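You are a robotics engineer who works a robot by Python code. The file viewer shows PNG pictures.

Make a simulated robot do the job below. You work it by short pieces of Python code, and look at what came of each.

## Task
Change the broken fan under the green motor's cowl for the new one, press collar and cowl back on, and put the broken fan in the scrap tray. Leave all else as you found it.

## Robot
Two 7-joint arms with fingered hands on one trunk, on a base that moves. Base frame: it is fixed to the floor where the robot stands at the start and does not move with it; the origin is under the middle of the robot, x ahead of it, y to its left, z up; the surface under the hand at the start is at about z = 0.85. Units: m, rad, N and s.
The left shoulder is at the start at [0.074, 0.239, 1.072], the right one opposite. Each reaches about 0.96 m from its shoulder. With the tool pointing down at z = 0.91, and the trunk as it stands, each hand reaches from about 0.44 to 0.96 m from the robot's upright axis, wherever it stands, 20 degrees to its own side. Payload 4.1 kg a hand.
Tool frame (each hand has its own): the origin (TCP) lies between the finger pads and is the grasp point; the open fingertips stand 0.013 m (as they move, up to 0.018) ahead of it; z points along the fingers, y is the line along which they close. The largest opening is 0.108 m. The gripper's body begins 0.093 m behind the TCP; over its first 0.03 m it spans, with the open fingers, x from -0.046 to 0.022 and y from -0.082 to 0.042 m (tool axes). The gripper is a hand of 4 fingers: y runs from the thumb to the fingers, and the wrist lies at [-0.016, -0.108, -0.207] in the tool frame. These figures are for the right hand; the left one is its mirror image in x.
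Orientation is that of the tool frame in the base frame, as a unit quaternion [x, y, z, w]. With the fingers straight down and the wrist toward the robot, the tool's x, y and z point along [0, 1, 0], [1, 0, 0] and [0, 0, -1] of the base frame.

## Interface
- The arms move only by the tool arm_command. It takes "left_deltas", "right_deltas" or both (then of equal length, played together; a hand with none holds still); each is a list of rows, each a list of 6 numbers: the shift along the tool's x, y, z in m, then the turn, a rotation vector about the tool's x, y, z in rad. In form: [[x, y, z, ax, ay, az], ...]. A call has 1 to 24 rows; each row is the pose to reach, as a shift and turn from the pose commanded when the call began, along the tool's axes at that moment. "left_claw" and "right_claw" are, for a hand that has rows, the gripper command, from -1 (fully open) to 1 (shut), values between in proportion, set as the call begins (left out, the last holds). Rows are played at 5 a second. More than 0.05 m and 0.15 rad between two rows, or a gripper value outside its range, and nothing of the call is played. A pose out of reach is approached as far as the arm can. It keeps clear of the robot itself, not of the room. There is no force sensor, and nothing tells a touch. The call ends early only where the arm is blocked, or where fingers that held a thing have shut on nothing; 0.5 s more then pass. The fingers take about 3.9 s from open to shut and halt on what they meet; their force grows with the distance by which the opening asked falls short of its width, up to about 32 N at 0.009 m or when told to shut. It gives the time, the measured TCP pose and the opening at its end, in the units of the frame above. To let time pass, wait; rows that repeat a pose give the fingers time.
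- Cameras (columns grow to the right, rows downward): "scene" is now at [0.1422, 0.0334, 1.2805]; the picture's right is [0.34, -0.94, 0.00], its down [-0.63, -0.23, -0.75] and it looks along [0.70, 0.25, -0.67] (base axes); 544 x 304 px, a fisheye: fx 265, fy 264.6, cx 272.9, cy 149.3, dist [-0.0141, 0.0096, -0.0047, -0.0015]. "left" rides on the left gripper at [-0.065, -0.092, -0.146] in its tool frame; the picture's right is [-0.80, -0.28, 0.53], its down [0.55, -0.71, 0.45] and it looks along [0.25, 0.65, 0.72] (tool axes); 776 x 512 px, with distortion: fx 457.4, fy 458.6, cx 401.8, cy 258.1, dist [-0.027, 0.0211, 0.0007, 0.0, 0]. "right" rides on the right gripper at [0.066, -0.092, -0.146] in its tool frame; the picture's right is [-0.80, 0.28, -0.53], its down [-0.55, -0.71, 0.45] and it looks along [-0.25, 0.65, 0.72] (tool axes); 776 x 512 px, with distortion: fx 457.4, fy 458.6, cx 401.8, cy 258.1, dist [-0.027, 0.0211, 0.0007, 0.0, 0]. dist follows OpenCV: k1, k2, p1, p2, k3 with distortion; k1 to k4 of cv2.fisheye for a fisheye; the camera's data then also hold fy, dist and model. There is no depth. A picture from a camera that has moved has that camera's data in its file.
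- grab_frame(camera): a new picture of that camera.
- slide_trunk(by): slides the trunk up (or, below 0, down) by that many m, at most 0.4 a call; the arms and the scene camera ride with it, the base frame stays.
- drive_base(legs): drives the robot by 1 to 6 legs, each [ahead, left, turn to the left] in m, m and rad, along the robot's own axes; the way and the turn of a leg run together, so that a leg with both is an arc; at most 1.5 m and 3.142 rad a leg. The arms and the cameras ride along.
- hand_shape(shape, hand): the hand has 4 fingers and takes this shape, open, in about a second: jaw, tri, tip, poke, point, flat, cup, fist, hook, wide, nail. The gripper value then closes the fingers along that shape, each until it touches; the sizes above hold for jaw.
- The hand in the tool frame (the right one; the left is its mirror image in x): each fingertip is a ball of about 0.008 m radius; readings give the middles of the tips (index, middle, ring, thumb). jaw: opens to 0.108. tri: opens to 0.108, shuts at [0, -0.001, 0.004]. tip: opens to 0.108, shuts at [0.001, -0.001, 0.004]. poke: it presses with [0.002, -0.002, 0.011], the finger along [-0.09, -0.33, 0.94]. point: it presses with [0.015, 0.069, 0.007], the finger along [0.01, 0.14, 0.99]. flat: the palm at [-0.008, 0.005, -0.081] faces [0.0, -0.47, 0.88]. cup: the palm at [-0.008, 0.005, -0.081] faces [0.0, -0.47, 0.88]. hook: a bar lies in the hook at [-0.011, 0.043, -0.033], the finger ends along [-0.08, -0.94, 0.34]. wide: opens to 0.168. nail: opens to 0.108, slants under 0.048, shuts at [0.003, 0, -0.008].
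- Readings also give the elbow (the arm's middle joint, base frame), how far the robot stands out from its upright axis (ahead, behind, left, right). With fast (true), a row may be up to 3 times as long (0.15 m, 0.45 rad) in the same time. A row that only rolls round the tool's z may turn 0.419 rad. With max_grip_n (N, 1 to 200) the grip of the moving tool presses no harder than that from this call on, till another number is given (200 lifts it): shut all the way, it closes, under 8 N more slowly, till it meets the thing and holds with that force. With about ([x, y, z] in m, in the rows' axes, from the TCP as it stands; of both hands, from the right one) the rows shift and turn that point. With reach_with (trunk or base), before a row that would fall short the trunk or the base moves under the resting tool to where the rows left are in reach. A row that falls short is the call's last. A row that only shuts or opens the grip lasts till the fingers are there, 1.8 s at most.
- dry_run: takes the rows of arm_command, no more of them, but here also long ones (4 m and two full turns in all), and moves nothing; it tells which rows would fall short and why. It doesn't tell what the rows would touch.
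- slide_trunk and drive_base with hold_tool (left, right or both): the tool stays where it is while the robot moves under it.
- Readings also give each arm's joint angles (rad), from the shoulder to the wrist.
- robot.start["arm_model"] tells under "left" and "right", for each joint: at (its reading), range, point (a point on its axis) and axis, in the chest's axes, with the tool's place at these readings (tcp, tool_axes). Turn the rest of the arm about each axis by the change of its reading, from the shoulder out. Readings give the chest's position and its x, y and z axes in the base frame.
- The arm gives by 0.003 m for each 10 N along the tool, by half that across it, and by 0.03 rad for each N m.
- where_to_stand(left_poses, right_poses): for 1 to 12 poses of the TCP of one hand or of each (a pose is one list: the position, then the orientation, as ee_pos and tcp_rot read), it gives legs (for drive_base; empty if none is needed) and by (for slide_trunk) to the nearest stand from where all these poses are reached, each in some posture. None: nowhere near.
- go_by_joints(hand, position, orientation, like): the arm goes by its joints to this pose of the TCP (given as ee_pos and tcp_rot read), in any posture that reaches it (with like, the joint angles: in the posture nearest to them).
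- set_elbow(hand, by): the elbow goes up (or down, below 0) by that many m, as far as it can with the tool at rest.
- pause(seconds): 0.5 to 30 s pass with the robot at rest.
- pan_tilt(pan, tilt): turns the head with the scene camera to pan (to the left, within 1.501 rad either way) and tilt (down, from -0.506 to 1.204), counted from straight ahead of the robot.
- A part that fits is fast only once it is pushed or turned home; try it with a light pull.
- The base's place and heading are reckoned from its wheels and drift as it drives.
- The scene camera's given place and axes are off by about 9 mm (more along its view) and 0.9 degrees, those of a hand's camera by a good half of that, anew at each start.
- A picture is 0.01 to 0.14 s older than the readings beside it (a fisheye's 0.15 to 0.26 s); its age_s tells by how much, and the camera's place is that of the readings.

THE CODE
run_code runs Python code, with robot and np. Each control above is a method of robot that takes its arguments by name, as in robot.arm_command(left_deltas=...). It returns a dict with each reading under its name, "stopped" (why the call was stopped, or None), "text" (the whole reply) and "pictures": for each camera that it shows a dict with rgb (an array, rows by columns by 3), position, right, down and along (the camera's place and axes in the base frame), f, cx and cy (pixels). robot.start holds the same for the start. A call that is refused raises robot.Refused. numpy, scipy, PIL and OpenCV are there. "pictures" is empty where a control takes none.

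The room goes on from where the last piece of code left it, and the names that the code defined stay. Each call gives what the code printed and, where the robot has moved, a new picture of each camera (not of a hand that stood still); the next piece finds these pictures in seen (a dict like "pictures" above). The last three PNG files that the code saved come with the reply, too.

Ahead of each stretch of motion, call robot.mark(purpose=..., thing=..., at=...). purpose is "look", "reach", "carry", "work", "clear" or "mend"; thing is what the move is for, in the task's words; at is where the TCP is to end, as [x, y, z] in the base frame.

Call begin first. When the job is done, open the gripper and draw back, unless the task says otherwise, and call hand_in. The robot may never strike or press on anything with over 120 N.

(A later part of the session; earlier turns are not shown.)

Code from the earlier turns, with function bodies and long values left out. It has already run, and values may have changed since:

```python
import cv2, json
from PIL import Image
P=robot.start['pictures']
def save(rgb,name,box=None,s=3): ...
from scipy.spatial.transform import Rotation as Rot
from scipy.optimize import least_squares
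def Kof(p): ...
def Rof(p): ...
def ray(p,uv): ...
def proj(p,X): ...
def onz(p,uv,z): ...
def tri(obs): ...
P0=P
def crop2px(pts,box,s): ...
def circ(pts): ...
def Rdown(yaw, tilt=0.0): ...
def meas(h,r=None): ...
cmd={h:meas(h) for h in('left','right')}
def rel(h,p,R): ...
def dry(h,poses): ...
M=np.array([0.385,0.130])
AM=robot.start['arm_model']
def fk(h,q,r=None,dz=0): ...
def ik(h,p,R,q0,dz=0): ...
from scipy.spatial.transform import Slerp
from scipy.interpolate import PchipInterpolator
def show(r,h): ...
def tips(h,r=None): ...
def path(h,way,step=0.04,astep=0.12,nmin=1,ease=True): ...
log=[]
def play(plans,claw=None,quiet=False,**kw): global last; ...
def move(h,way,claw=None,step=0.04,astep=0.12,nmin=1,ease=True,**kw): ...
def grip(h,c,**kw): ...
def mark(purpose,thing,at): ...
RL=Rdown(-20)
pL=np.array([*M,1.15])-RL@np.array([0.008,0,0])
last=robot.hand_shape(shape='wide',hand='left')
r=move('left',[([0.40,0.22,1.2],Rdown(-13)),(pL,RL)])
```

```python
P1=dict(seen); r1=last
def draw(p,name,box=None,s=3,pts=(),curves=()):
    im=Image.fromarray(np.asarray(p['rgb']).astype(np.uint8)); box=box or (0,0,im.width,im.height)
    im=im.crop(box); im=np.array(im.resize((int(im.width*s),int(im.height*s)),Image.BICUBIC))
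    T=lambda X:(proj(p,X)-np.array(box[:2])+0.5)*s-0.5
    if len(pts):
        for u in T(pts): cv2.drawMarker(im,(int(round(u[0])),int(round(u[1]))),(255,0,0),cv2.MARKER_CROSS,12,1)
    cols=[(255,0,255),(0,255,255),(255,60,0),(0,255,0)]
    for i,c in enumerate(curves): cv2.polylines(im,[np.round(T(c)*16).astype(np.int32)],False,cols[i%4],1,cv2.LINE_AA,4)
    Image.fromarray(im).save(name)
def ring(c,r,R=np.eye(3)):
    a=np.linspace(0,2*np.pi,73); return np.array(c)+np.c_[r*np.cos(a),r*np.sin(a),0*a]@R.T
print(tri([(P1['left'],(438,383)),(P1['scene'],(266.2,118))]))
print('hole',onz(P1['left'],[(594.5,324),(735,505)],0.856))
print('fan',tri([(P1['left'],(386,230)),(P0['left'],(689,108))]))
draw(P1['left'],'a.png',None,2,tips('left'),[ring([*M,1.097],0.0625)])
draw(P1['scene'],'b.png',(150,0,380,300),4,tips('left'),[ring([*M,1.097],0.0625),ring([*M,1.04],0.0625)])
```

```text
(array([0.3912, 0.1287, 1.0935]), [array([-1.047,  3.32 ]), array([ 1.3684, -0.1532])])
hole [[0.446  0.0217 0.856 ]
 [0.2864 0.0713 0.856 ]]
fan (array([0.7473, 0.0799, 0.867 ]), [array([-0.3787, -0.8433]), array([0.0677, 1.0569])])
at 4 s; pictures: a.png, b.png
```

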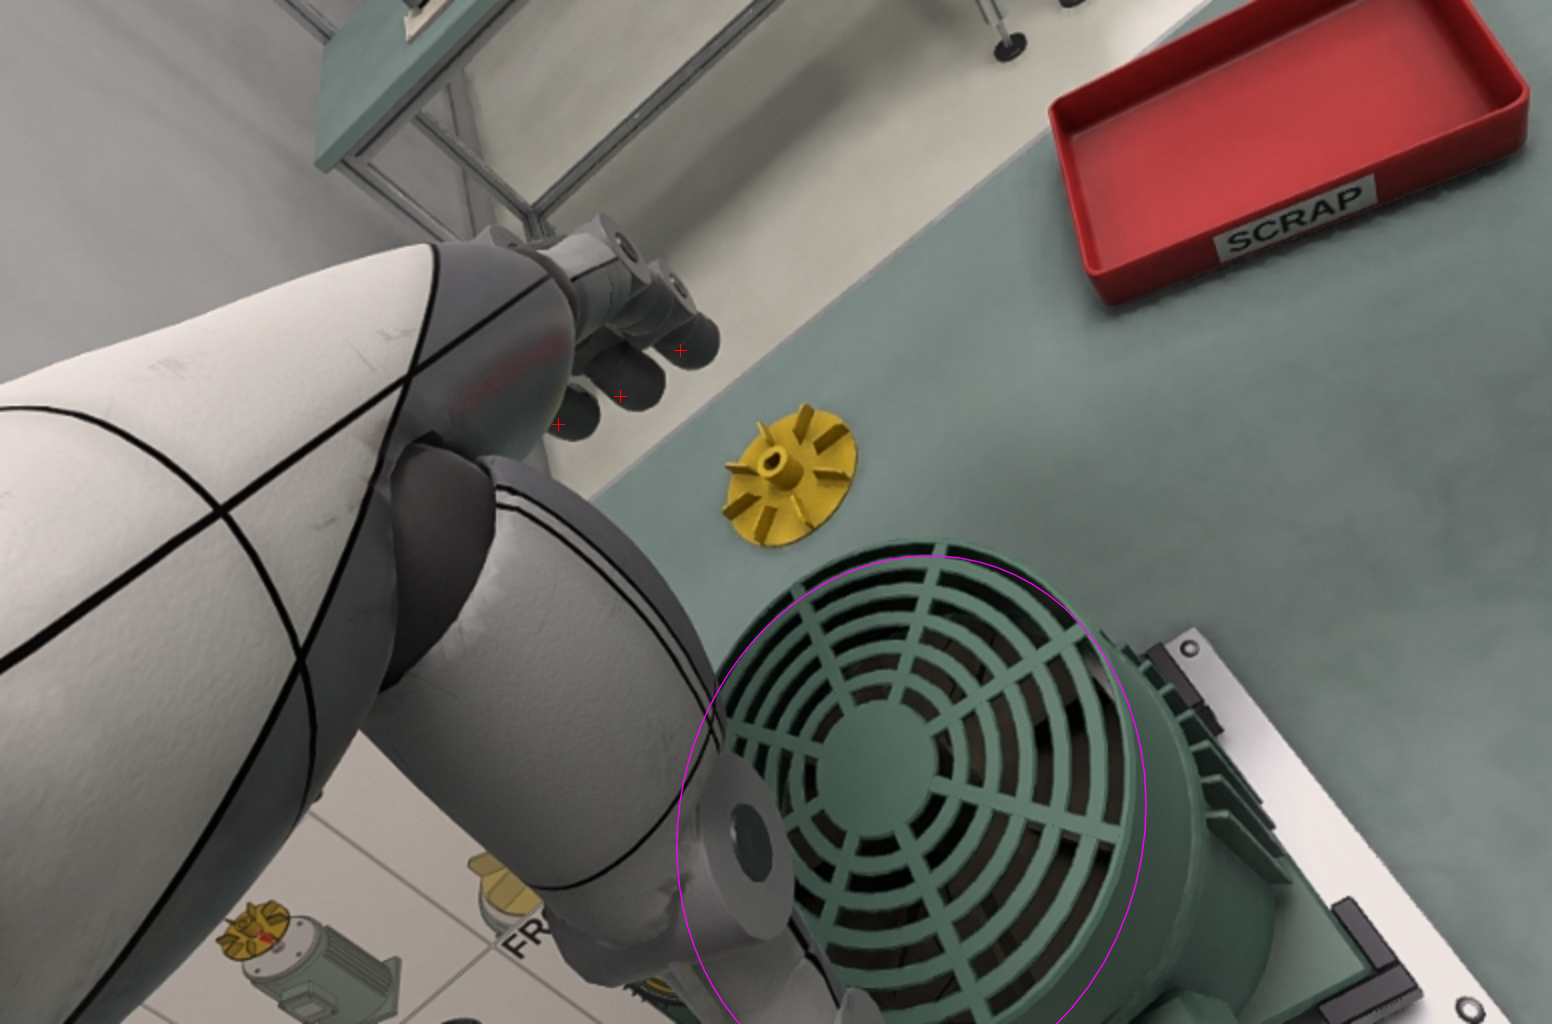

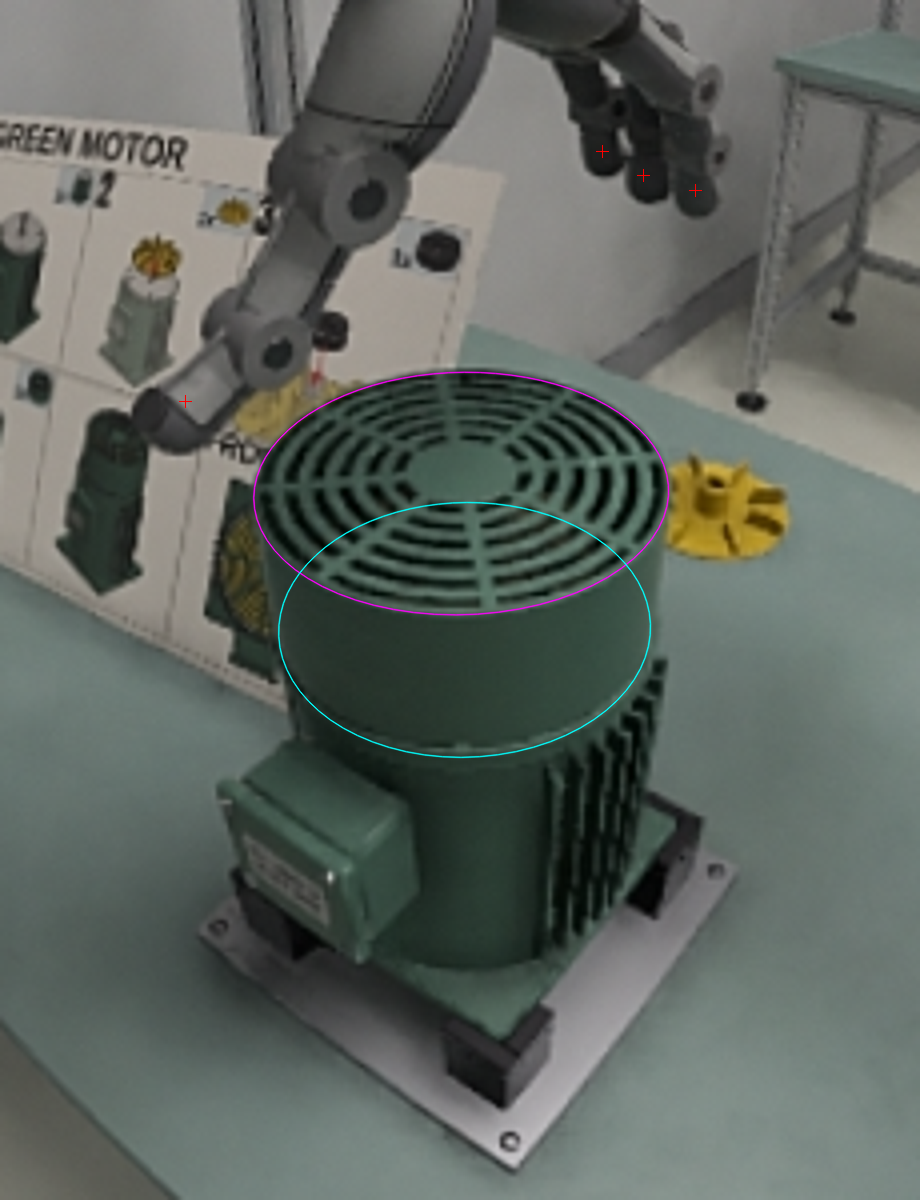

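```python
def sheet(items,name,half=20,s=8,cols=4):
    # items: (label,pic,(u,v)); crops centred on uv with ticks every 5 px
    tiles=[]
    for lab,p,uv in items:
        n=2*half*s
        A=np.array([[1/s,0,uv[0]-half],[0,1/s,uv[1]-half]])
        t=cv2.warpAffine(np.asarray(p['rgb']).astype(np.uint8),A,(n,n),flags=cv2.INTER_CUBIC|cv2.WARP_INVERSE_MAP)
        t=(255*(t/255.)**0.75).astype(np.uint8)
        cv2.drawMarker(t,(n//2,n//2),(255,0,0),cv2.MARKER_CROSS,10,1)
        cv2.putText(t,lab,(3,14),0,0.5,(255,255,0),1); t[-1]=255;t[:,-1]=255
        tiles.append(t)
    while len(tiles)%cols: tiles.append(0*tiles[0])
    Image.fromarray(np.vstack([np.hstack(tiles[i:i+cols]) for i in range(0,len(tiles),cols)])).save(name)
it=[('hub L1',P1['left'],(385.7,230)),('hB L1',P1['left'],(594.5,324)),('hA L1',P1['left'],(734.5,505)),('hC L0',P0['left'],(769.7,310.3)),
('hD S0',P0['scene'],(204.6,231.6)),('hA S0',P0['scene'],(277.6,285)),('hB S0',P0['scene'],(329.2,217.4)),('cowl S0',P0['scene'],(266.2,118)),
('foot S0',P0['scene'],(337.5,100)),('foot L0',P0['left'],(459.5,75)),('foot R0',P0['right'],(331,90)),('foot L1',P1['left'],(504.5,23)),
('foot2 S0',P0['scene'],(360.5,79)),('foot2 L0',P0['left'],(447.5,7)),('foot2 R0',P0['right'],(398,60)),('card L0',P0['left'],(645,63)),('card S0',P0['scene'],(275.7,43.3)),('plateB R0',P0['right'],(4,326)),('plateB L1',P1['left'],(597.5,313.5)),('plateB S0',P0['scene'],(334.7,217.3))]
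sheet(it,'a.png',16,10,5)
draw(P0['right'],'b.png',(385,190,525,310),8,tips('right',robot.start))
draw(P1['left'],'c.png',(260,130,380,240),8,tips('left',r1))
```

```text
at 4 s; pictures: a.png, b.png, c.png
```

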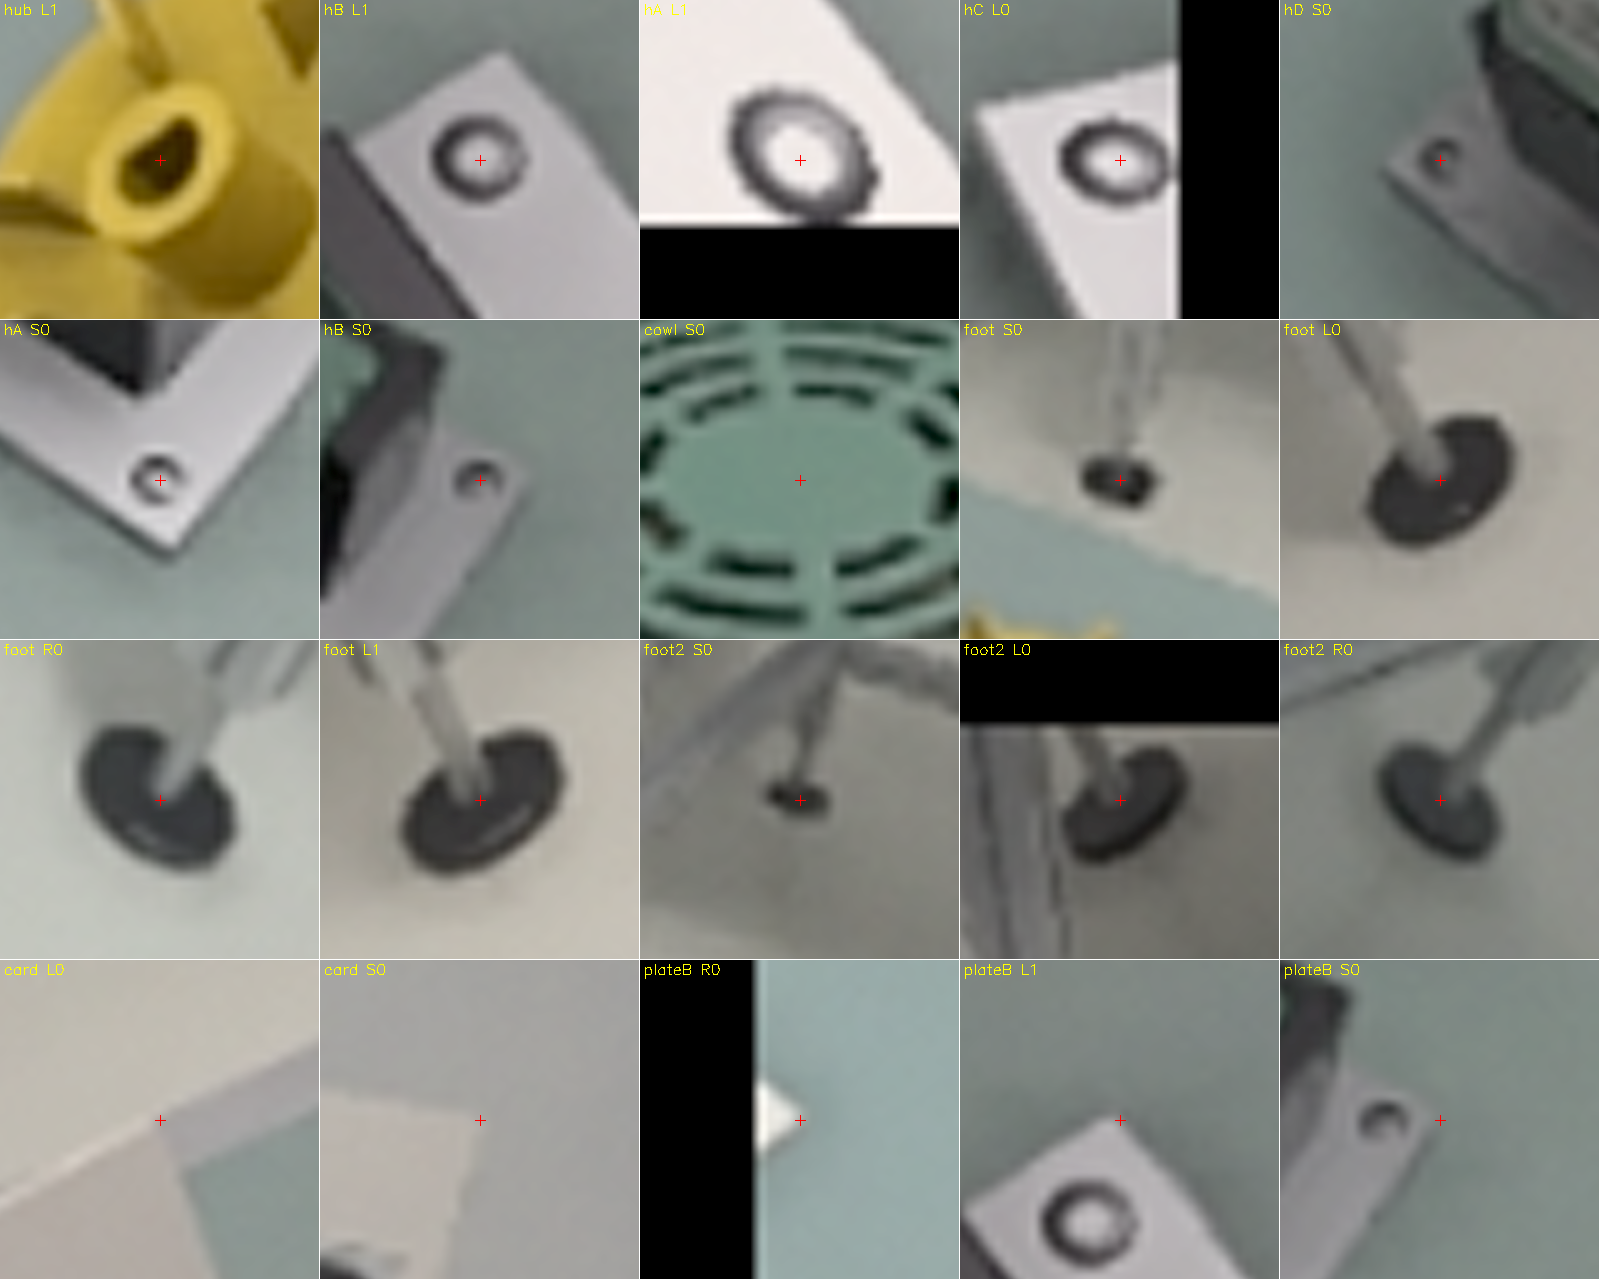

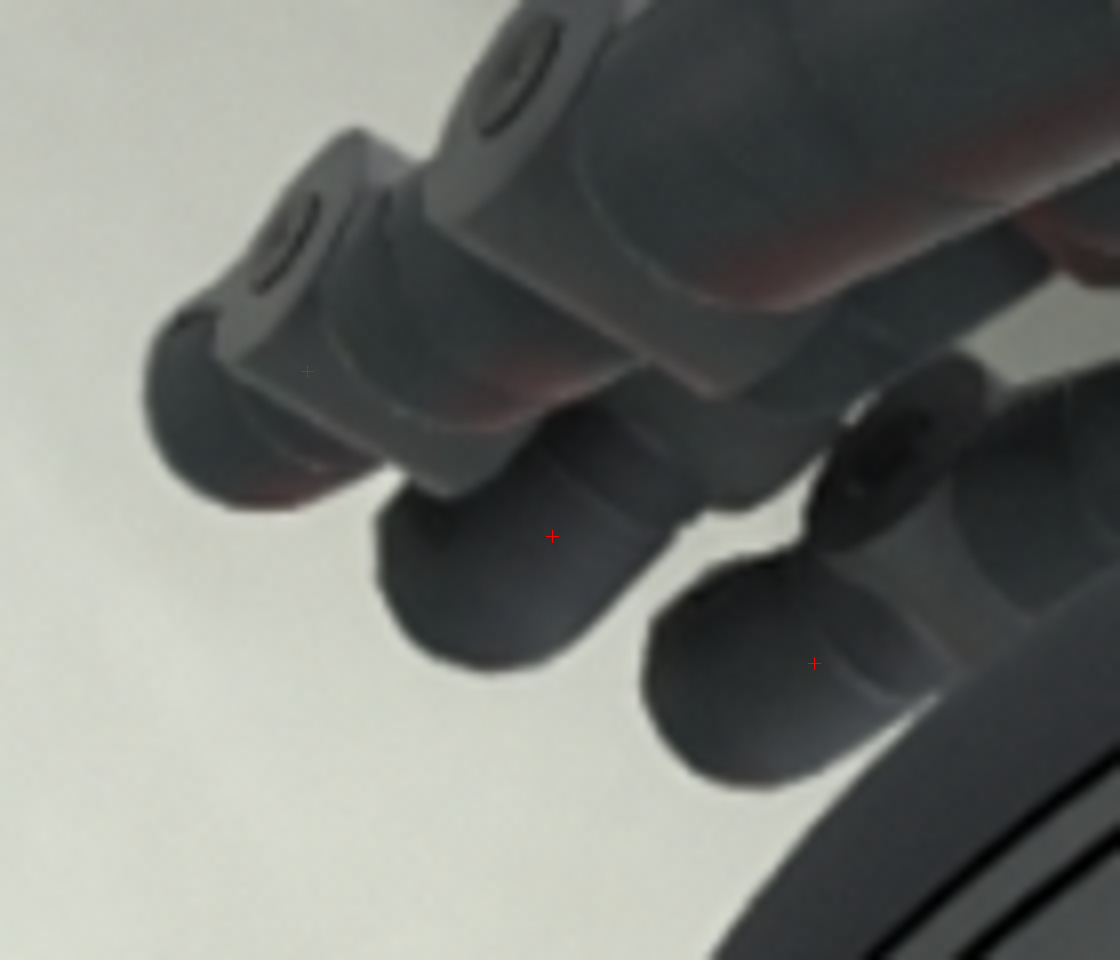

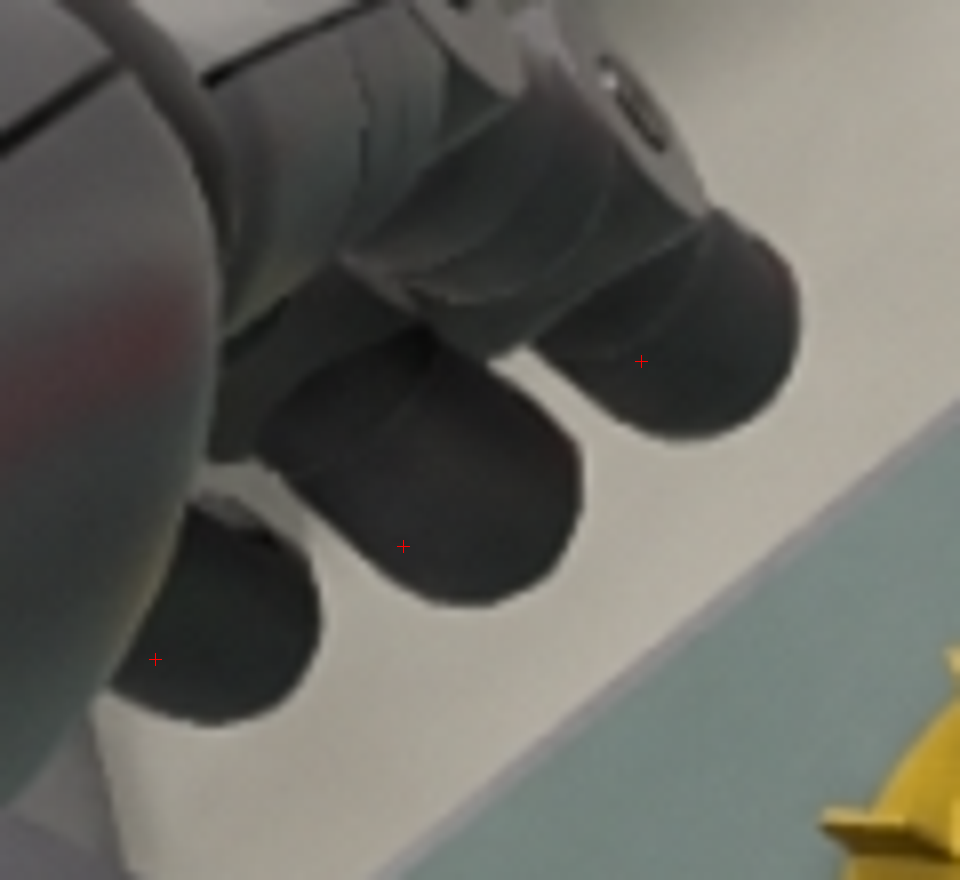

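```python
CAMS=['scene','left','right']
corr={c:np.zeros(6) for c in CAMS}
def fix(p,cam,x=None):
    x=corr[cam] if x is None else x; R=Rof(p); R2=R@Rot.from_rotvec(x[3:]).as_matrix()
    q=dict(p); q['position']=p['position']+R@x[:3]; q['right'],q['down'],q['along']=R2.T; return q
PIC={'S0':(P0['scene'],'scene'),'L0':(P0['left'],'left'),'R0':(P0['right'],'right'),'L1':(P1['left'],'left'),'S1':(P1['scene'],'scene')}
OBS=[('hub','L1',(385.8,230.3)),('hub','L0',(689.1,108.2)),('hub','R0',(174.2,298.5)),('hub','S0',(328.4,120)),
('hB','L1',(594.5,323.8)),('hA','L1',(734.8,504.6)),('hC','L0',(769.4,310.4)),('hD','S0',(204.7,231.6)),('hA','S0',(277.4,284.9)),('hB','S0',(329.1,217.5)),
('cowl','S0',(266.1,117.8)),('cowl','L1',(437.8,383)),
('f1','S0',(337.4,100.2)),('f1','L0',(459.5,75.1)),('f1','R0',(330.7,89.8)),('f1','L1',(504.7,23.2)),
('f2','S0',(360.3,78.9)),('f2','L0',(448,7.4)),('f2','R0',(397.9,60.2)),('card','L0',(644.7,63.3)),('card','S0',(275.7,42.9)),
('pB','R0',(4.6,325.6)),('pB','L1',(597,313)),('pB','S0',(334.5,217.2))]
KNOWN=[]
for X,uv in zip(tips('right',robot.start),crop2px([(257,398),(490,557),(755,675)],(385,190),8)): KNOWN.append((X,'R0',uv,5))
for X,uv in zip(tips('left',r1),crop2px([(688,326),(472,494),(213,616)],(260,130),8)): KNOWN.append((X,'L1',uv,5))
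for X,uv in zip(tips('left',r1),crop2px([(696,196),(648,180),(603,156),(178,410)],(150,0),4)): KNOWN.append((X,'S1',uv,3))
def cons(L):
    c=(L['hA']+L['hB']+L['hC']+L['hD'])/4; o=[]
    o+=[(L[k][2]-c[2])/0.0003 for k in('hA','hB','hC','hD')]
    o+=list((L['hA']+L['hC']-L['hB']-L['hD'])[:2]/0.0003)
    u=L['hB']-L['hA'];v=L['hD']-L['hA']; o+=[(u[0]-v[1])/0.0005,(u[1]+v[0])/0.0005]
    o+=list((L['cowl']-c)[:2]/0.001)
    o+=[(L['f1'][2]-0.008)/0.005,(L['f2'][2]-L['f1'][2])/0.002,(c[2]-L['pB'][2]-0.001)/0.001]
    return o
extra=lambda L:[]
def BA(verbose=True):
    names=sorted({o[0] for o in OBS}); L0={}; pk=list(PIC)
    for n in names:
        ob=[(fix(*PIC[o[1]]),o[2]) for o in OBS if o[0]==n]
        L0[n]=tri(ob)[0] if len(ob)>1 and np.linalg.norm(np.ptp([o[0]['position'] for o in ob],axis=0))>0.02 else onz(ob[0][0],ob[0][1],0.856)[0]
    n0=18+6*len(pk)
    def un(x):
        cr={c:x[6*i:6*i+6] for i,c in enumerate(CAMS)}
        pp={k:fix(PIC[k][0],PIC[k][1],cr[PIC[k][1]]+x[18+6*i:24+6*i]) for i,k in enumerate(pk)}
        return cr,pp,{n:x[n0+3*i:n0+3+3*i] for i,n in enumerate(names)}
    def f(x):
        cr,pp,L=un(x); o=[]
        for ob in OBS: o+=list((proj(pp[ob[1]],L[ob[0]])[0]-ob[2])/(ob[3] if len(ob)>3 else 0.4))
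        for X,k,uv,s in KNOWN: o+=list((proj(pp[k],X)[0]-uv)/s)
        o+=list(cr['scene']/[.005,.005,.008,.009,.009,.009])
        for c in('left','right'): o+=list(cr[c]/[.003,.003,.005,.005,.005,.005])
        o+=list(x[18:n0]/np.tile([.0005]*3+[.0012]*3,len(pk)))
        return np.array(o+cons(L)+extra(L))
    s=least_squares(f,np.r_[np.concatenate([corr[c] for c in CAMS]),np.zeros(6*len(pk)),np.concatenate([L0[n] for n in names])],x_scale=0.01)
    cr,pp,L=un(s.x); corr.update(cr); sd=np.sqrt(np.diag(np.linalg.pinv(s.jac.T@s.jac)))
    if verbose:
        print('cost',s.cost,'n',len(s.fun)-len(s.x))
        for i,c in enumerate(CAMS): print(c,cr[c],sd[6*i:6*i+6])
        for i,n in enumerate(names): print(n,L[n],sd[n0+3*i:n0+3+3*i])
        for i,ob in enumerate(OBS):
            if np.abs(s.fun[2*i:2*i+2]).max()>2: print('  big',ob,s.fun[2*i:2*i+2])
    return L,pp
LM,PP=BA()
rimL=crop2px([(940,540),(1135,830),(1088,628),(793,583)],(0,0),2)
print(np.linalg.norm(onz(PP['L1'],rimL,LM['cowl'][2])-LM['cowl'],axis=1))
```

```text
cost 58262.99097499313 n 51
scene [-0.0616 -0.0671 -0.0515 -0.12    0.0336  0.2486] [0.0014 0.0014 0.0023 0.003  0.003  0.0033]
left [ 0.0934 -0.0318 -0.1136 -0.183  -0.1149  0.3235] [0.0014 0.0014 0.0023 0.0028 0.0027 0.0028]
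right [-0.1132  0.0137 -0.2838 -0.2169  0.1406 -0.4119] [0.0015 0.0017 0.0026 0.0026 0.003  0.0036]
card [0.3586 0.1351 1.2582] [0.0022 0.0011 0.002 ]
cowl [0.2777 0.1427 1.1997] [0.002  0.0012 0.0021]
f1 [ 1.8092 -0.1132 -0.1498] [0.0094 0.0056 0.0049]
f2 [ 2.2546 -0.2138 -0.1505] [0.0127 0.0068 0.0053]
hA [0.1742 0.1376 1.0997] [0.0019 0.0012 0.0024]
hB [0.2588 0.0989 1.1072] [0.0021 0.0012 0.0024]
hC [0.2918 0.1719 1.1021] [0.0021 0.0012 0.0024]
hD [0.2122 0.2168 1.1055] [0.0019 0.0012 0.0024]
hub [0.3736 0.1097 1.1675] [0.0022 0.0011 0.0021]
pB [0.2949 0.1215 1.0416] [0.0022 0.0012 0.0025]
  big ('hub', 'L1', (385.8, 230.3)) [28.0538  0.0008]
  big ('hub', 'L0', (689.1, 108.2)) [ 21.2229 -17.6605]
  big ('hub', 'R0', (174.2, 298.5)) [-15.006  -33.2467]
  big ('hub', 'S0', (328.4, 120)) [-29.2401 -55.2467]
  big ('hB', 'L1', (594.5, 323.8)) [30.4267 -6.2614]
  big ('hA', 'L1', (734.8, 504.6)) [-15.6755   1.0567]
  big ('hC', 'L0', (769.4, 310.4)) [-16.113    2.0313]
  big ('hD', 'S0', (204.7, 231.6)) [20.993  25.1796]
  big ('hA', 'S0', (277.4, 284.9)) [6.823  1.5411]
  big ('hB', 'S0', (329.1, 217.5)) [-11.8008 -18.0947]
  big ('cowl', 'S0', (266.1, 117.8)) [20.6847 55.4246]
  big ('cowl', 'L1', (437.8, 383)) [-27.9778   4.5869]
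  big ('f1', 'S0', (337.4, 100.2)) [38.0814 28.8528]
  big ('f1', 'L0', (459.5, 75.1)) [ 66.5312 -47.1303]
  big ('f1', 'R0', (330.7, 89.8)) [13.4183 -7.6715]
  big ('f1', 'L1', (504.7, 23.2)) [-63.6474  75.4233]
  big ('f2', 'S0', (360.3, 78.9)) [-2.9986  6.072 ]
  big ('f2', 'L0', (448, 7.4)) [-14.825   -2.3038]
  big ('f2', 'R0', (397.9, 60.2)) [-5.4732 11.7897]
  big ('card', 'L0', (644.7, 63.3)) [0.1977 9.9877]
  big ('card', 'S0', (275.7, 42.9)) [ 21.8267 -18.5268]
  big ('pB', 'R0', (4.6, 325.6)) [11.1355 39.0541]
  big ('pB', 'L1', (597, 313)) [-8.2416 -5.3076]
  big ('pB', 'S0', (334.5, 217.2)) [-65.1225 -23.6782]
[0.0597 0.0723 0.0732 0.0486]
at 4 s; pictures: none, as the robot has not moved
```

```python
print(onz(P1['left'],(504.7,23.2),0.008),onz(P0['left'],(459.5,75.1),0.008),onz(P0['scene'],[(337.4,100.2),(459.5,152.7),(476,161.3)],0.008))
print(proj(P0['right'],[[0.6093,0.1931,1.1144],[0.5,0.19,0.856],[0.45,0.01,0.856]]))
OBS=[o for o in OBS if not (o[0]=='f1' and o[1]=='L1') and not (o[0]=='pB' and o[1]=='R0')]
corr={c:np.zeros(6) for c in CAMS}
LM,PP=BA()
print(proj(PP['R0'],LM['card']))
print(np.linalg.norm(onz(PP['L1'],rimL,LM['cowl'][2])-LM['cowl'],axis=1))
```

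```text
[[ 2.0006 -1.0302  0.008 ]] [[2.3848 0.162  0.008 ]] [[ 2.3454  0.1729  0.008 ]
 [ 1.9819 -1.014   0.008 ]
 [ 1.9244 -1.1822  0.008 ]]
[[-142.5991  169.1243]
 [-198.3786  506.6561]
 [  25.5237  692.2015]]
cost 10.138790251381725 n 47
scene [ 0.0004 -0.0023  0.0039  0.0018 -0.0022 -0.003 ] [0.0014 0.0016 0.0023 0.0029 0.003  0.003 ]
left [-0.0015  0.0015 -0.0028 -0.0085 -0.0031  0.0013] [0.0012 0.0012 0.0022 0.0026 0.0026 0.0025]
right [ 0.0009 -0.0023  0.001  -0.0033  0.0114  0.0079] [0.0014 0.0013 0.0034 0.0027 0.0034 0.0037]
card [0.6085 0.1961 1.1146] [0.0024 0.0012 0.002 ]
cowl [0.3883 0.1308 1.0981] [0.0021 0.0011 0.0022]
f1 [2.356  0.183  0.0086] [0.0127 0.006  0.0049]
f2 [2.9498 0.0012 0.0086] [0.0185 0.0075 0.0053]
hA [0.2839 0.0763 0.8581] [0.0019 0.0013 0.0028]
hB [0.4433 0.0274 0.8581] [0.0022 0.0013 0.0028]
hC [0.4924 0.1866 0.8581] [0.0023 0.0012 0.0028]
hD [0.3329 0.2356 0.8581] [0.002  0.0013 0.0028]
hub [0.7382 0.0887 0.8722] [0.0028 0.0015 0.0025]
pB [0.4487 0.0174 0.8569] [0.0023 0.0013 0.0029]
[[-177.1512  172.4038]]
[0.0617 0.0635 0.0615 0.0628]
at 4 s; pictures: none, as the robot has not moved
```

```python
M=np.array([0.3882,0.1312])
pG=np.array([*M,1.074])-RL@np.array([0.009,0,0])
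mark('reach','cowl',pG)
offL=np.array([0,0.002,0.001])
r=move('left',[(pG+offL,RL)],claw=-0.75,step=0.02)
print(r['left_fingertips'])
a=robot.grab_frame(camera='scene')['pictures']['scene']
draw(fix(a,'scene'),'a.png',(150,0,380,260),4,tips('left'))
```

```text
left t 5.6 stopped None pos [0.3835 0.1224 1.0745] err mm [-1.6218 -2.3428 -0.5   ] rot err [ 0.0048  0.0107 -0.0036] gap 0.1458
[[-0.0088, 0.0814, -0.0098], [0.0102, 0.0816, -0.0085], [0.0283, 0.0808, -0.0131], [0.0097, -0.0849, -0.0101]]
at 6 s; pictures: scene, left, a.png
```

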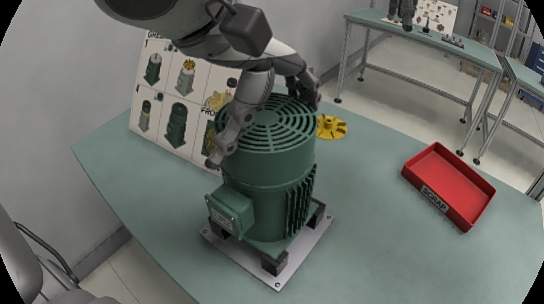

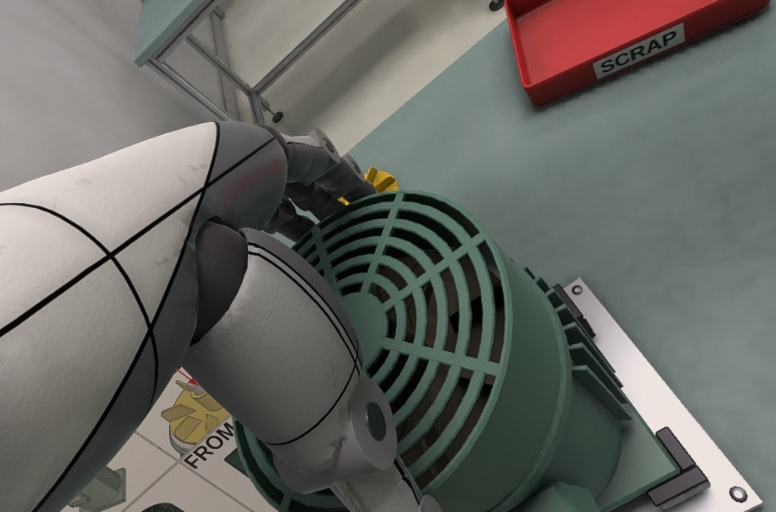

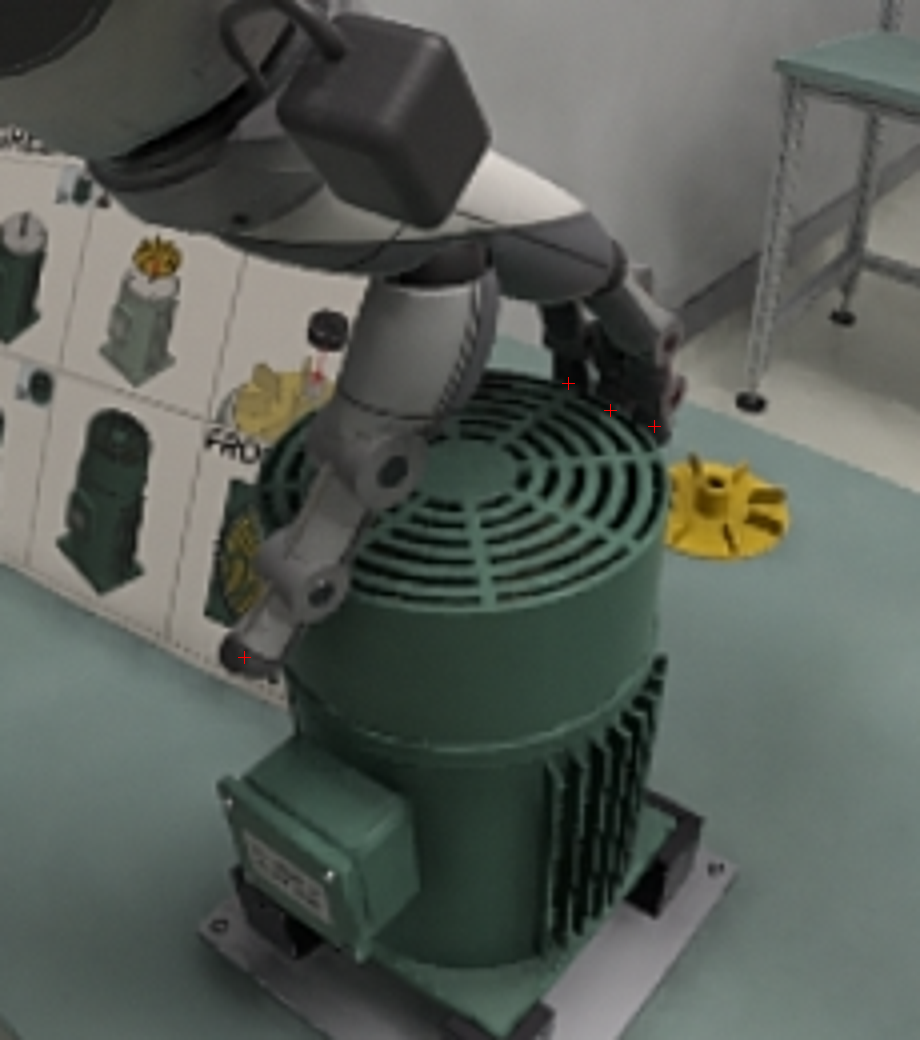

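```python
P2=dict(seen); r2=last
def onplane(p,uv,p0,n):
    d=ray(p,uv); t=((p0-p['position'])@n)/(d@n); return p['position']+d*t[:,None]
def intool(h,X,r=None):
    p,R=meas(h,r); return (np.array(X)-p)@R
p,R=meas('left')
print(intool('left',onplane(fix(P2['scene'],'scene'),crop2px([(250,648),(303,572),(366,447)],(150,0),4),p+R[:,0]*0.009,R[:,0])))
p,R=meas('left',r1)
print(intool('left',onplane(fix(P1['scene'],'scene'),crop2px([(178,410),(255,336),(340,180)],(150,0),4),p+R[:,0]*0.009,R[:,0]),r1))
p,R=meas('left',robot.start)
print(intool('left',onplane(fix(P0['scene'],'scene'),crop2px([(276,55),(283,12)],(0,0),3),p+R[:,0]*0.007,R[:,0]),robot.start))
print(intool('left',LM['cowl']))
draw(fix(P2['left'],'left'),'a.png',None,2,tips('left'),[ring(LM['cowl'],0.0625),ring(LM['cowl']-[0,0,0.056],0.0625)])
draw(fix(P0['scene'],'scene'),'b.png',(60,0,180,60),8,tips('left',robot.start))
```

```text
[[ 0.009  -0.0831 -0.0124]
 [ 0.009  -0.0621 -0.0251]
 [ 0.009  -0.0363 -0.0513]]
[[ 0.009  -0.0913 -0.0173]
 [ 0.009  -0.0685 -0.0252]
 [ 0.009  -0.0403 -0.0533]]
[[ 0.007  -0.0622  0.0034]
 [ 0.007  -0.0525 -0.0168]]
[ 0.0096  0.0013 -0.0236]
at 6 s; pictures: a.png, b.png
```

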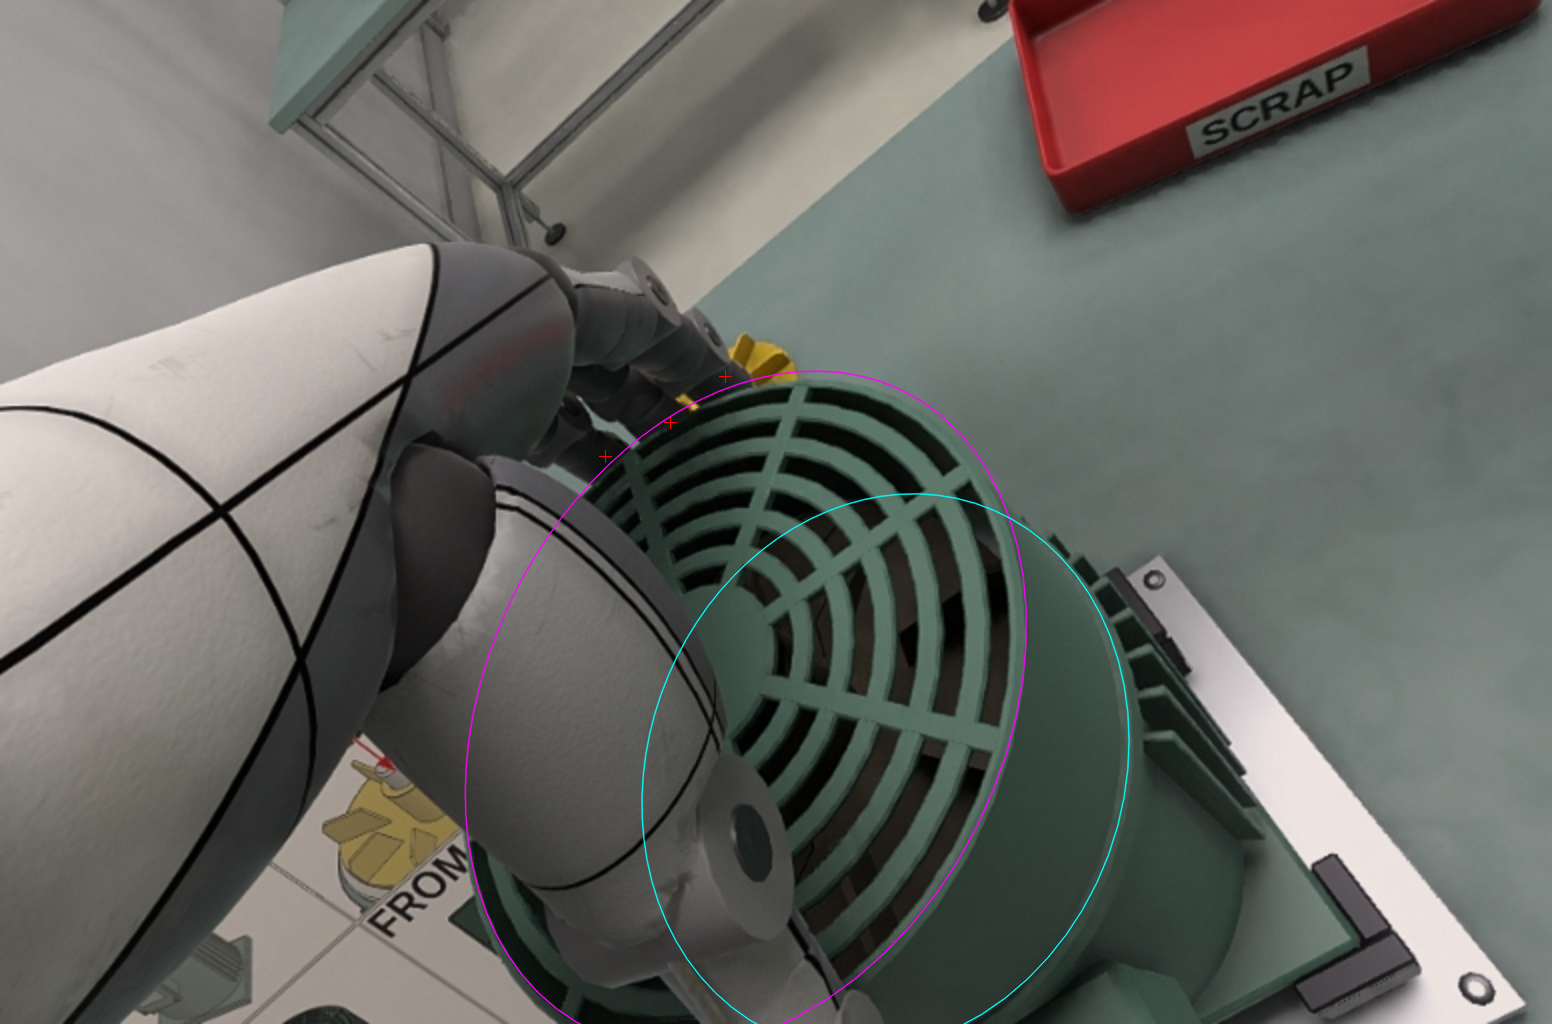

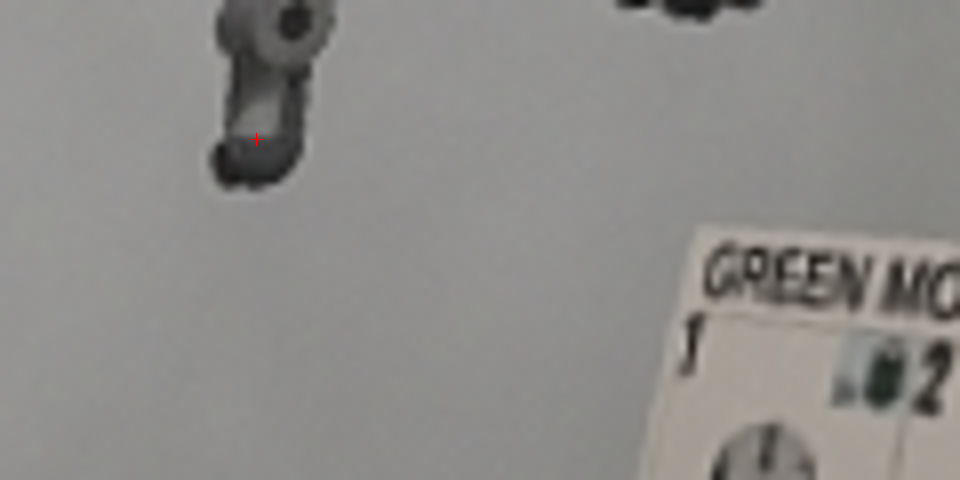

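```python
L1=fix(P1['left'],'left');S1=fix(P1['scene'],'scene')
for a,b in [((338.5,143),(718,157)),((311,122.5),(707,92)),((374.5,415),(367,200))]:
    X,e=tri([(L1,a),(S1,crop2px([b],(150,0),4)[0])]); print(intool('left',X,r1),e)
L2=fix(P2['left'],'left');S2=fix(P2['scene'],'scene')
for a,b in [((354,164),(678,397)),((328,142),(672,342)),((375,421),(394,470))]:
    X,e=tri([(L2,a),(S2,crop2px([b],(150,0),4)[0])]); print(intool('left',X,r2),e)
L0=fix(P0['left'],'left');p,R=meas('left',robot.start)
print(intool('left',onplane(L0,[(383,213),(354,191)],p-R[:,0]*0.018,R[:,0]),robot.start))
print(intool('left',onplane(L0,[(377,402),(435,470)],p-R[:,0]*0.004,R[:,0]),robot.start))
save(P1['scene']['rgb'],'a.png',(175,20,275,125),10)
save(P2['scene']['rgb'],'b.png',(190,85,280,180),10)
```

```text
[-0.0172  0.0868 -0.0348] [array([0.0006, 1.0354]), array([ 0.3259, -0.1898])]
[-0.0186  0.0739 -0.058 ] [array([0.0801, 1.4662]), array([ 0.4114, -0.2711])]
[-0.0104 -0.0494 -0.0553] [array([-1.2968,  3.258 ]), array([ 0.9838, -0.0214])]
[-0.0131  0.0876 -0.0202] [array([-0.5864, -1.0843]), array([-0.2215,  0.3555])]
[-0.0162  0.0733 -0.0475] [array([-1.5755, -2.2788]), array([-0.3619,  0.7827])]
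[-0.0169 -0.0539 -0.0647] [array([ 4.2518, -8.044 ]), array([-1.9779, -0.1716])]
[[-0.018   0.0521 -0.0161]
 [-0.018   0.0479 -0.0385]]
[[-0.004  -0.0373 -0.04  ]
 [-0.004  -0.054  -0.0173]]
at 6 s; pictures: a.png, b.png
```

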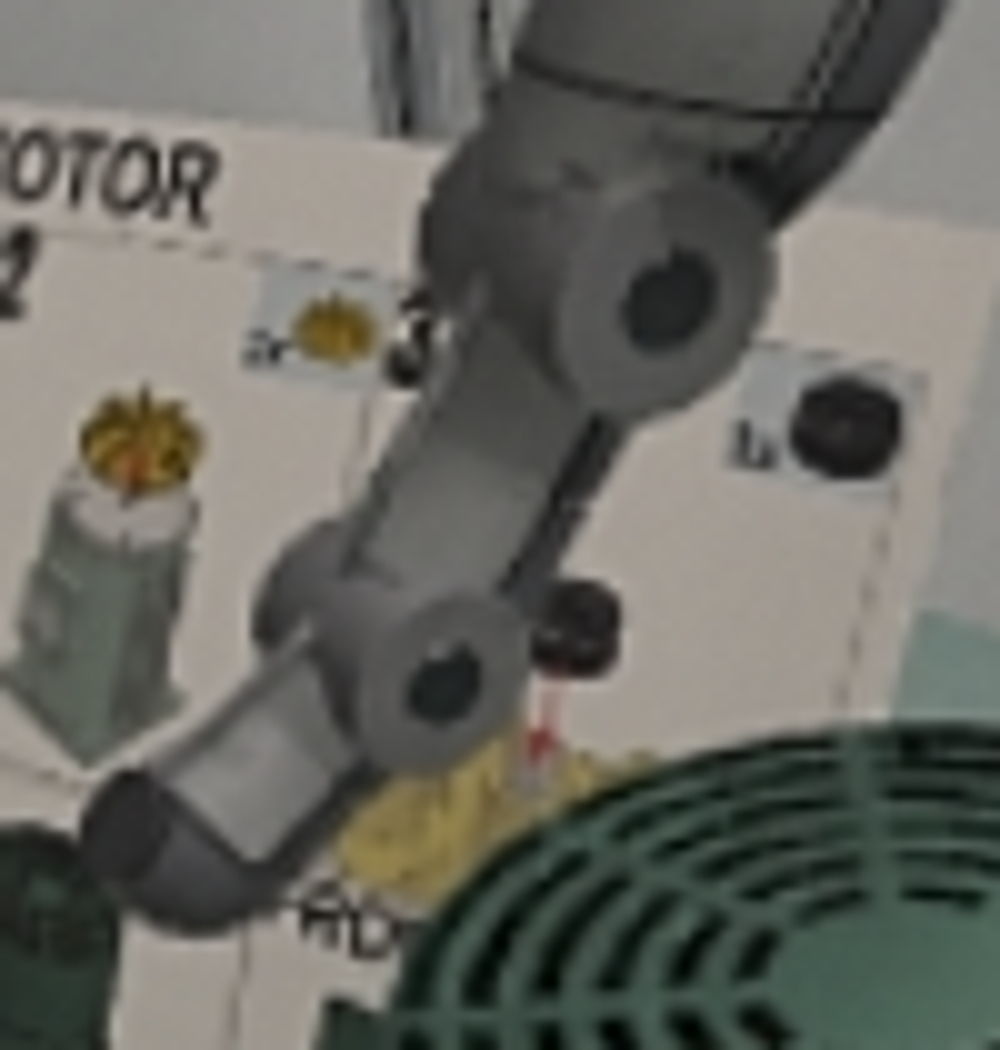

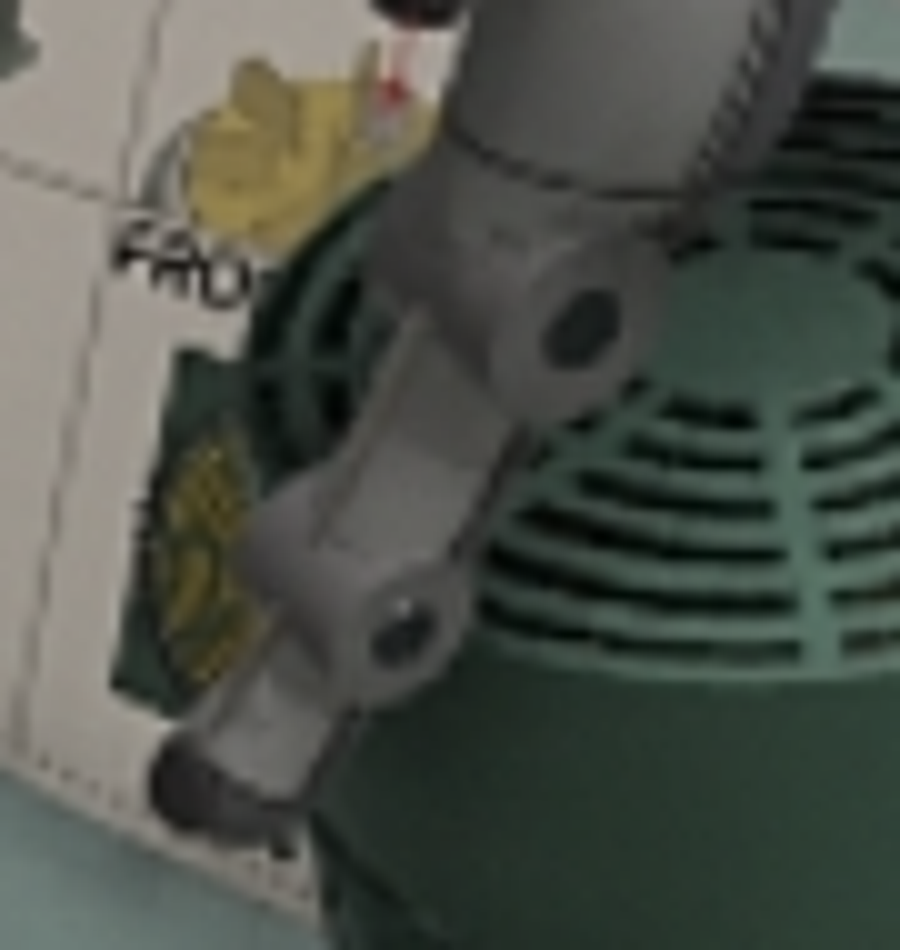

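```python
C0=np.array([0.3875,0.1312,1.0975])
RG=Rdown(-20,4)
pG=C0-RG@np.array([0.009,0.008,-0.0165])
mark('reach','cowl',pG)
r=move('left',[(pG+offL,RG)],nmin=2)
print(r['left_fingertips'])
r=grip('left',1.0)
print(r['left_fingertips'])
a=robot.grab_frame(camera='scene')['pictures']['scene']
draw(fix(a,'scene'),'a.png',(150,0,380,260),4,tips('left'))
```

```text
left t 6.5 stopped None pos [0.3724 0.1275 1.0826] err mm [-3.441  -0.3659  0.0018] rot err [-0.001  -0.0007 -0.0007] gap 0.1462
[[-0.0088, 0.0814, -0.0098], [0.0102, 0.0816, -0.0085], [0.0283, 0.0816, -0.0131], [0.01, -0.0827, -0.0086]]
left t 12.0 stopped None pos [0.3761 0.1266 1.0825] err mm [ 0.259  -1.2659 -0.0982] rot err [-0.001  -0.0006 -0.0024] gap 0.1336
[[-0.0087, 0.0742, -0.005], [0.0101, 0.0763, -0.0059], [0.0285, 0.0729, -0.0073], [0.0077, -0.0579, 0.0007]]
at 12 s; pictures: scene, left, a.png
```

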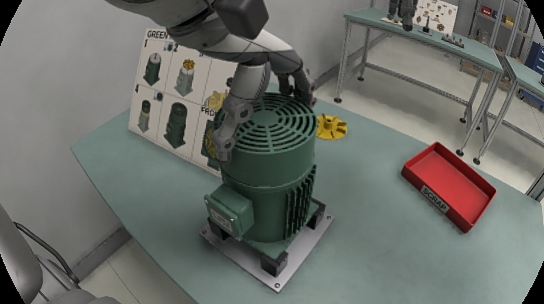

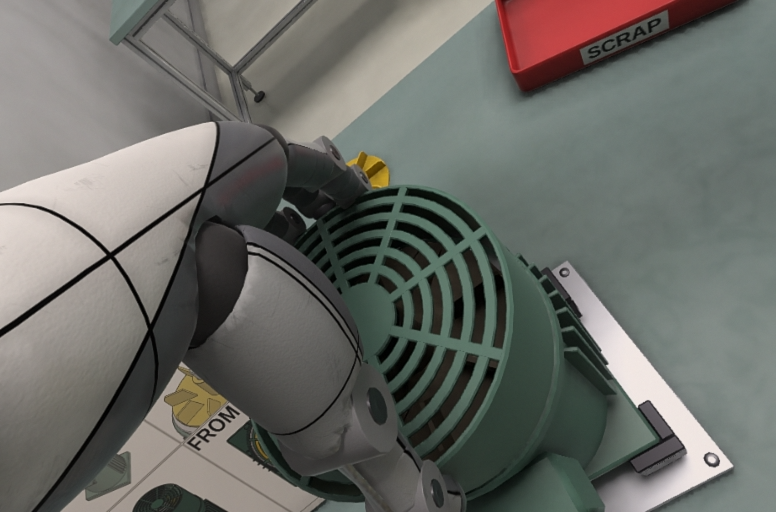

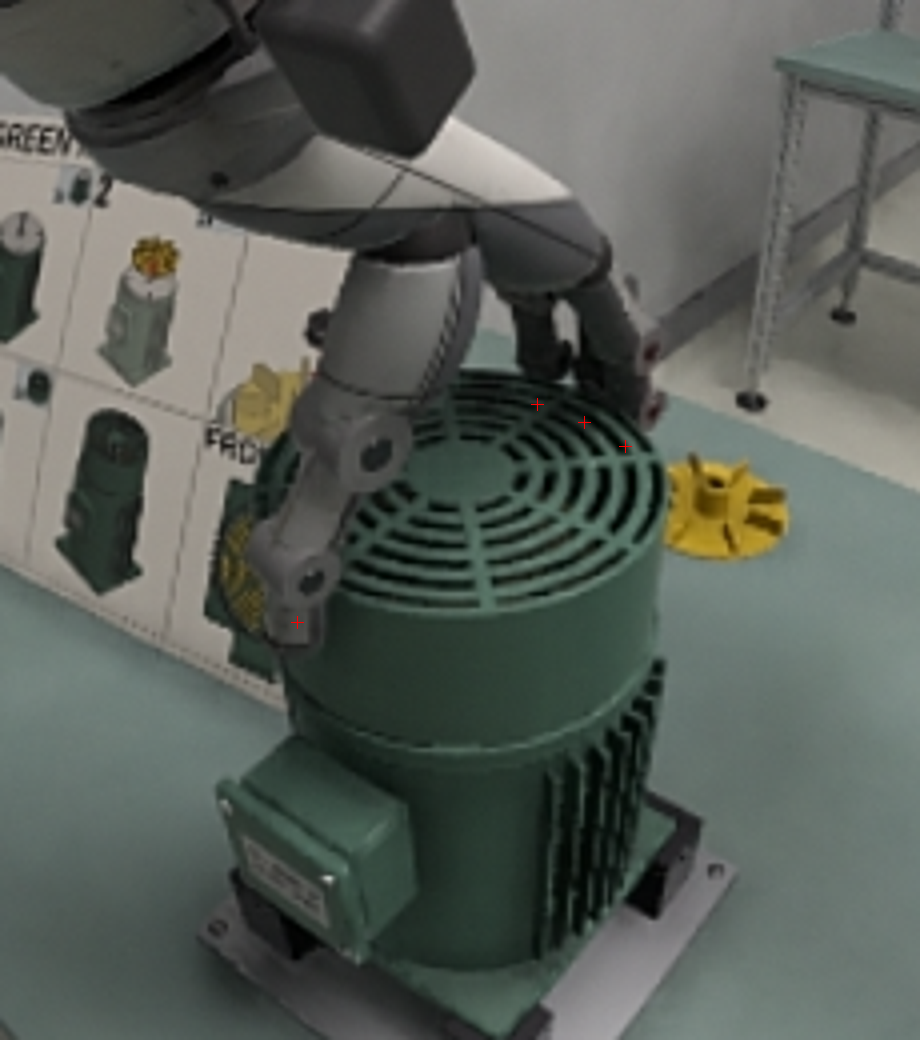

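```python
P3=dict(seen); r3=last; cowl_cmd=cmd['left']; cowl_meas=meas('left')
Z=np.array([0,0,1.])
mark('work','cowl',cowl_cmd[0]+0.025*Z)
r=move('left',[(cowl_cmd[0]+0.025*Z,RG)],step=0.004)
print(r['left_fingertips'])
```

```text
left t 14.1 stopped None pos [0.3761 0.1273 1.1076] err mm [ 0.259  -0.5659  0.0018] rot err [ 0.0007  0.0004 -0.0008] gap 0.1292
[[-0.0103, 0.072, -0.0041], [0.0087, 0.0757, -0.0046], [0.0279, 0.0719, -0.0071], [0.0064, -0.0601, -0.0002]]
at 14 s; pictures: scene, left
```

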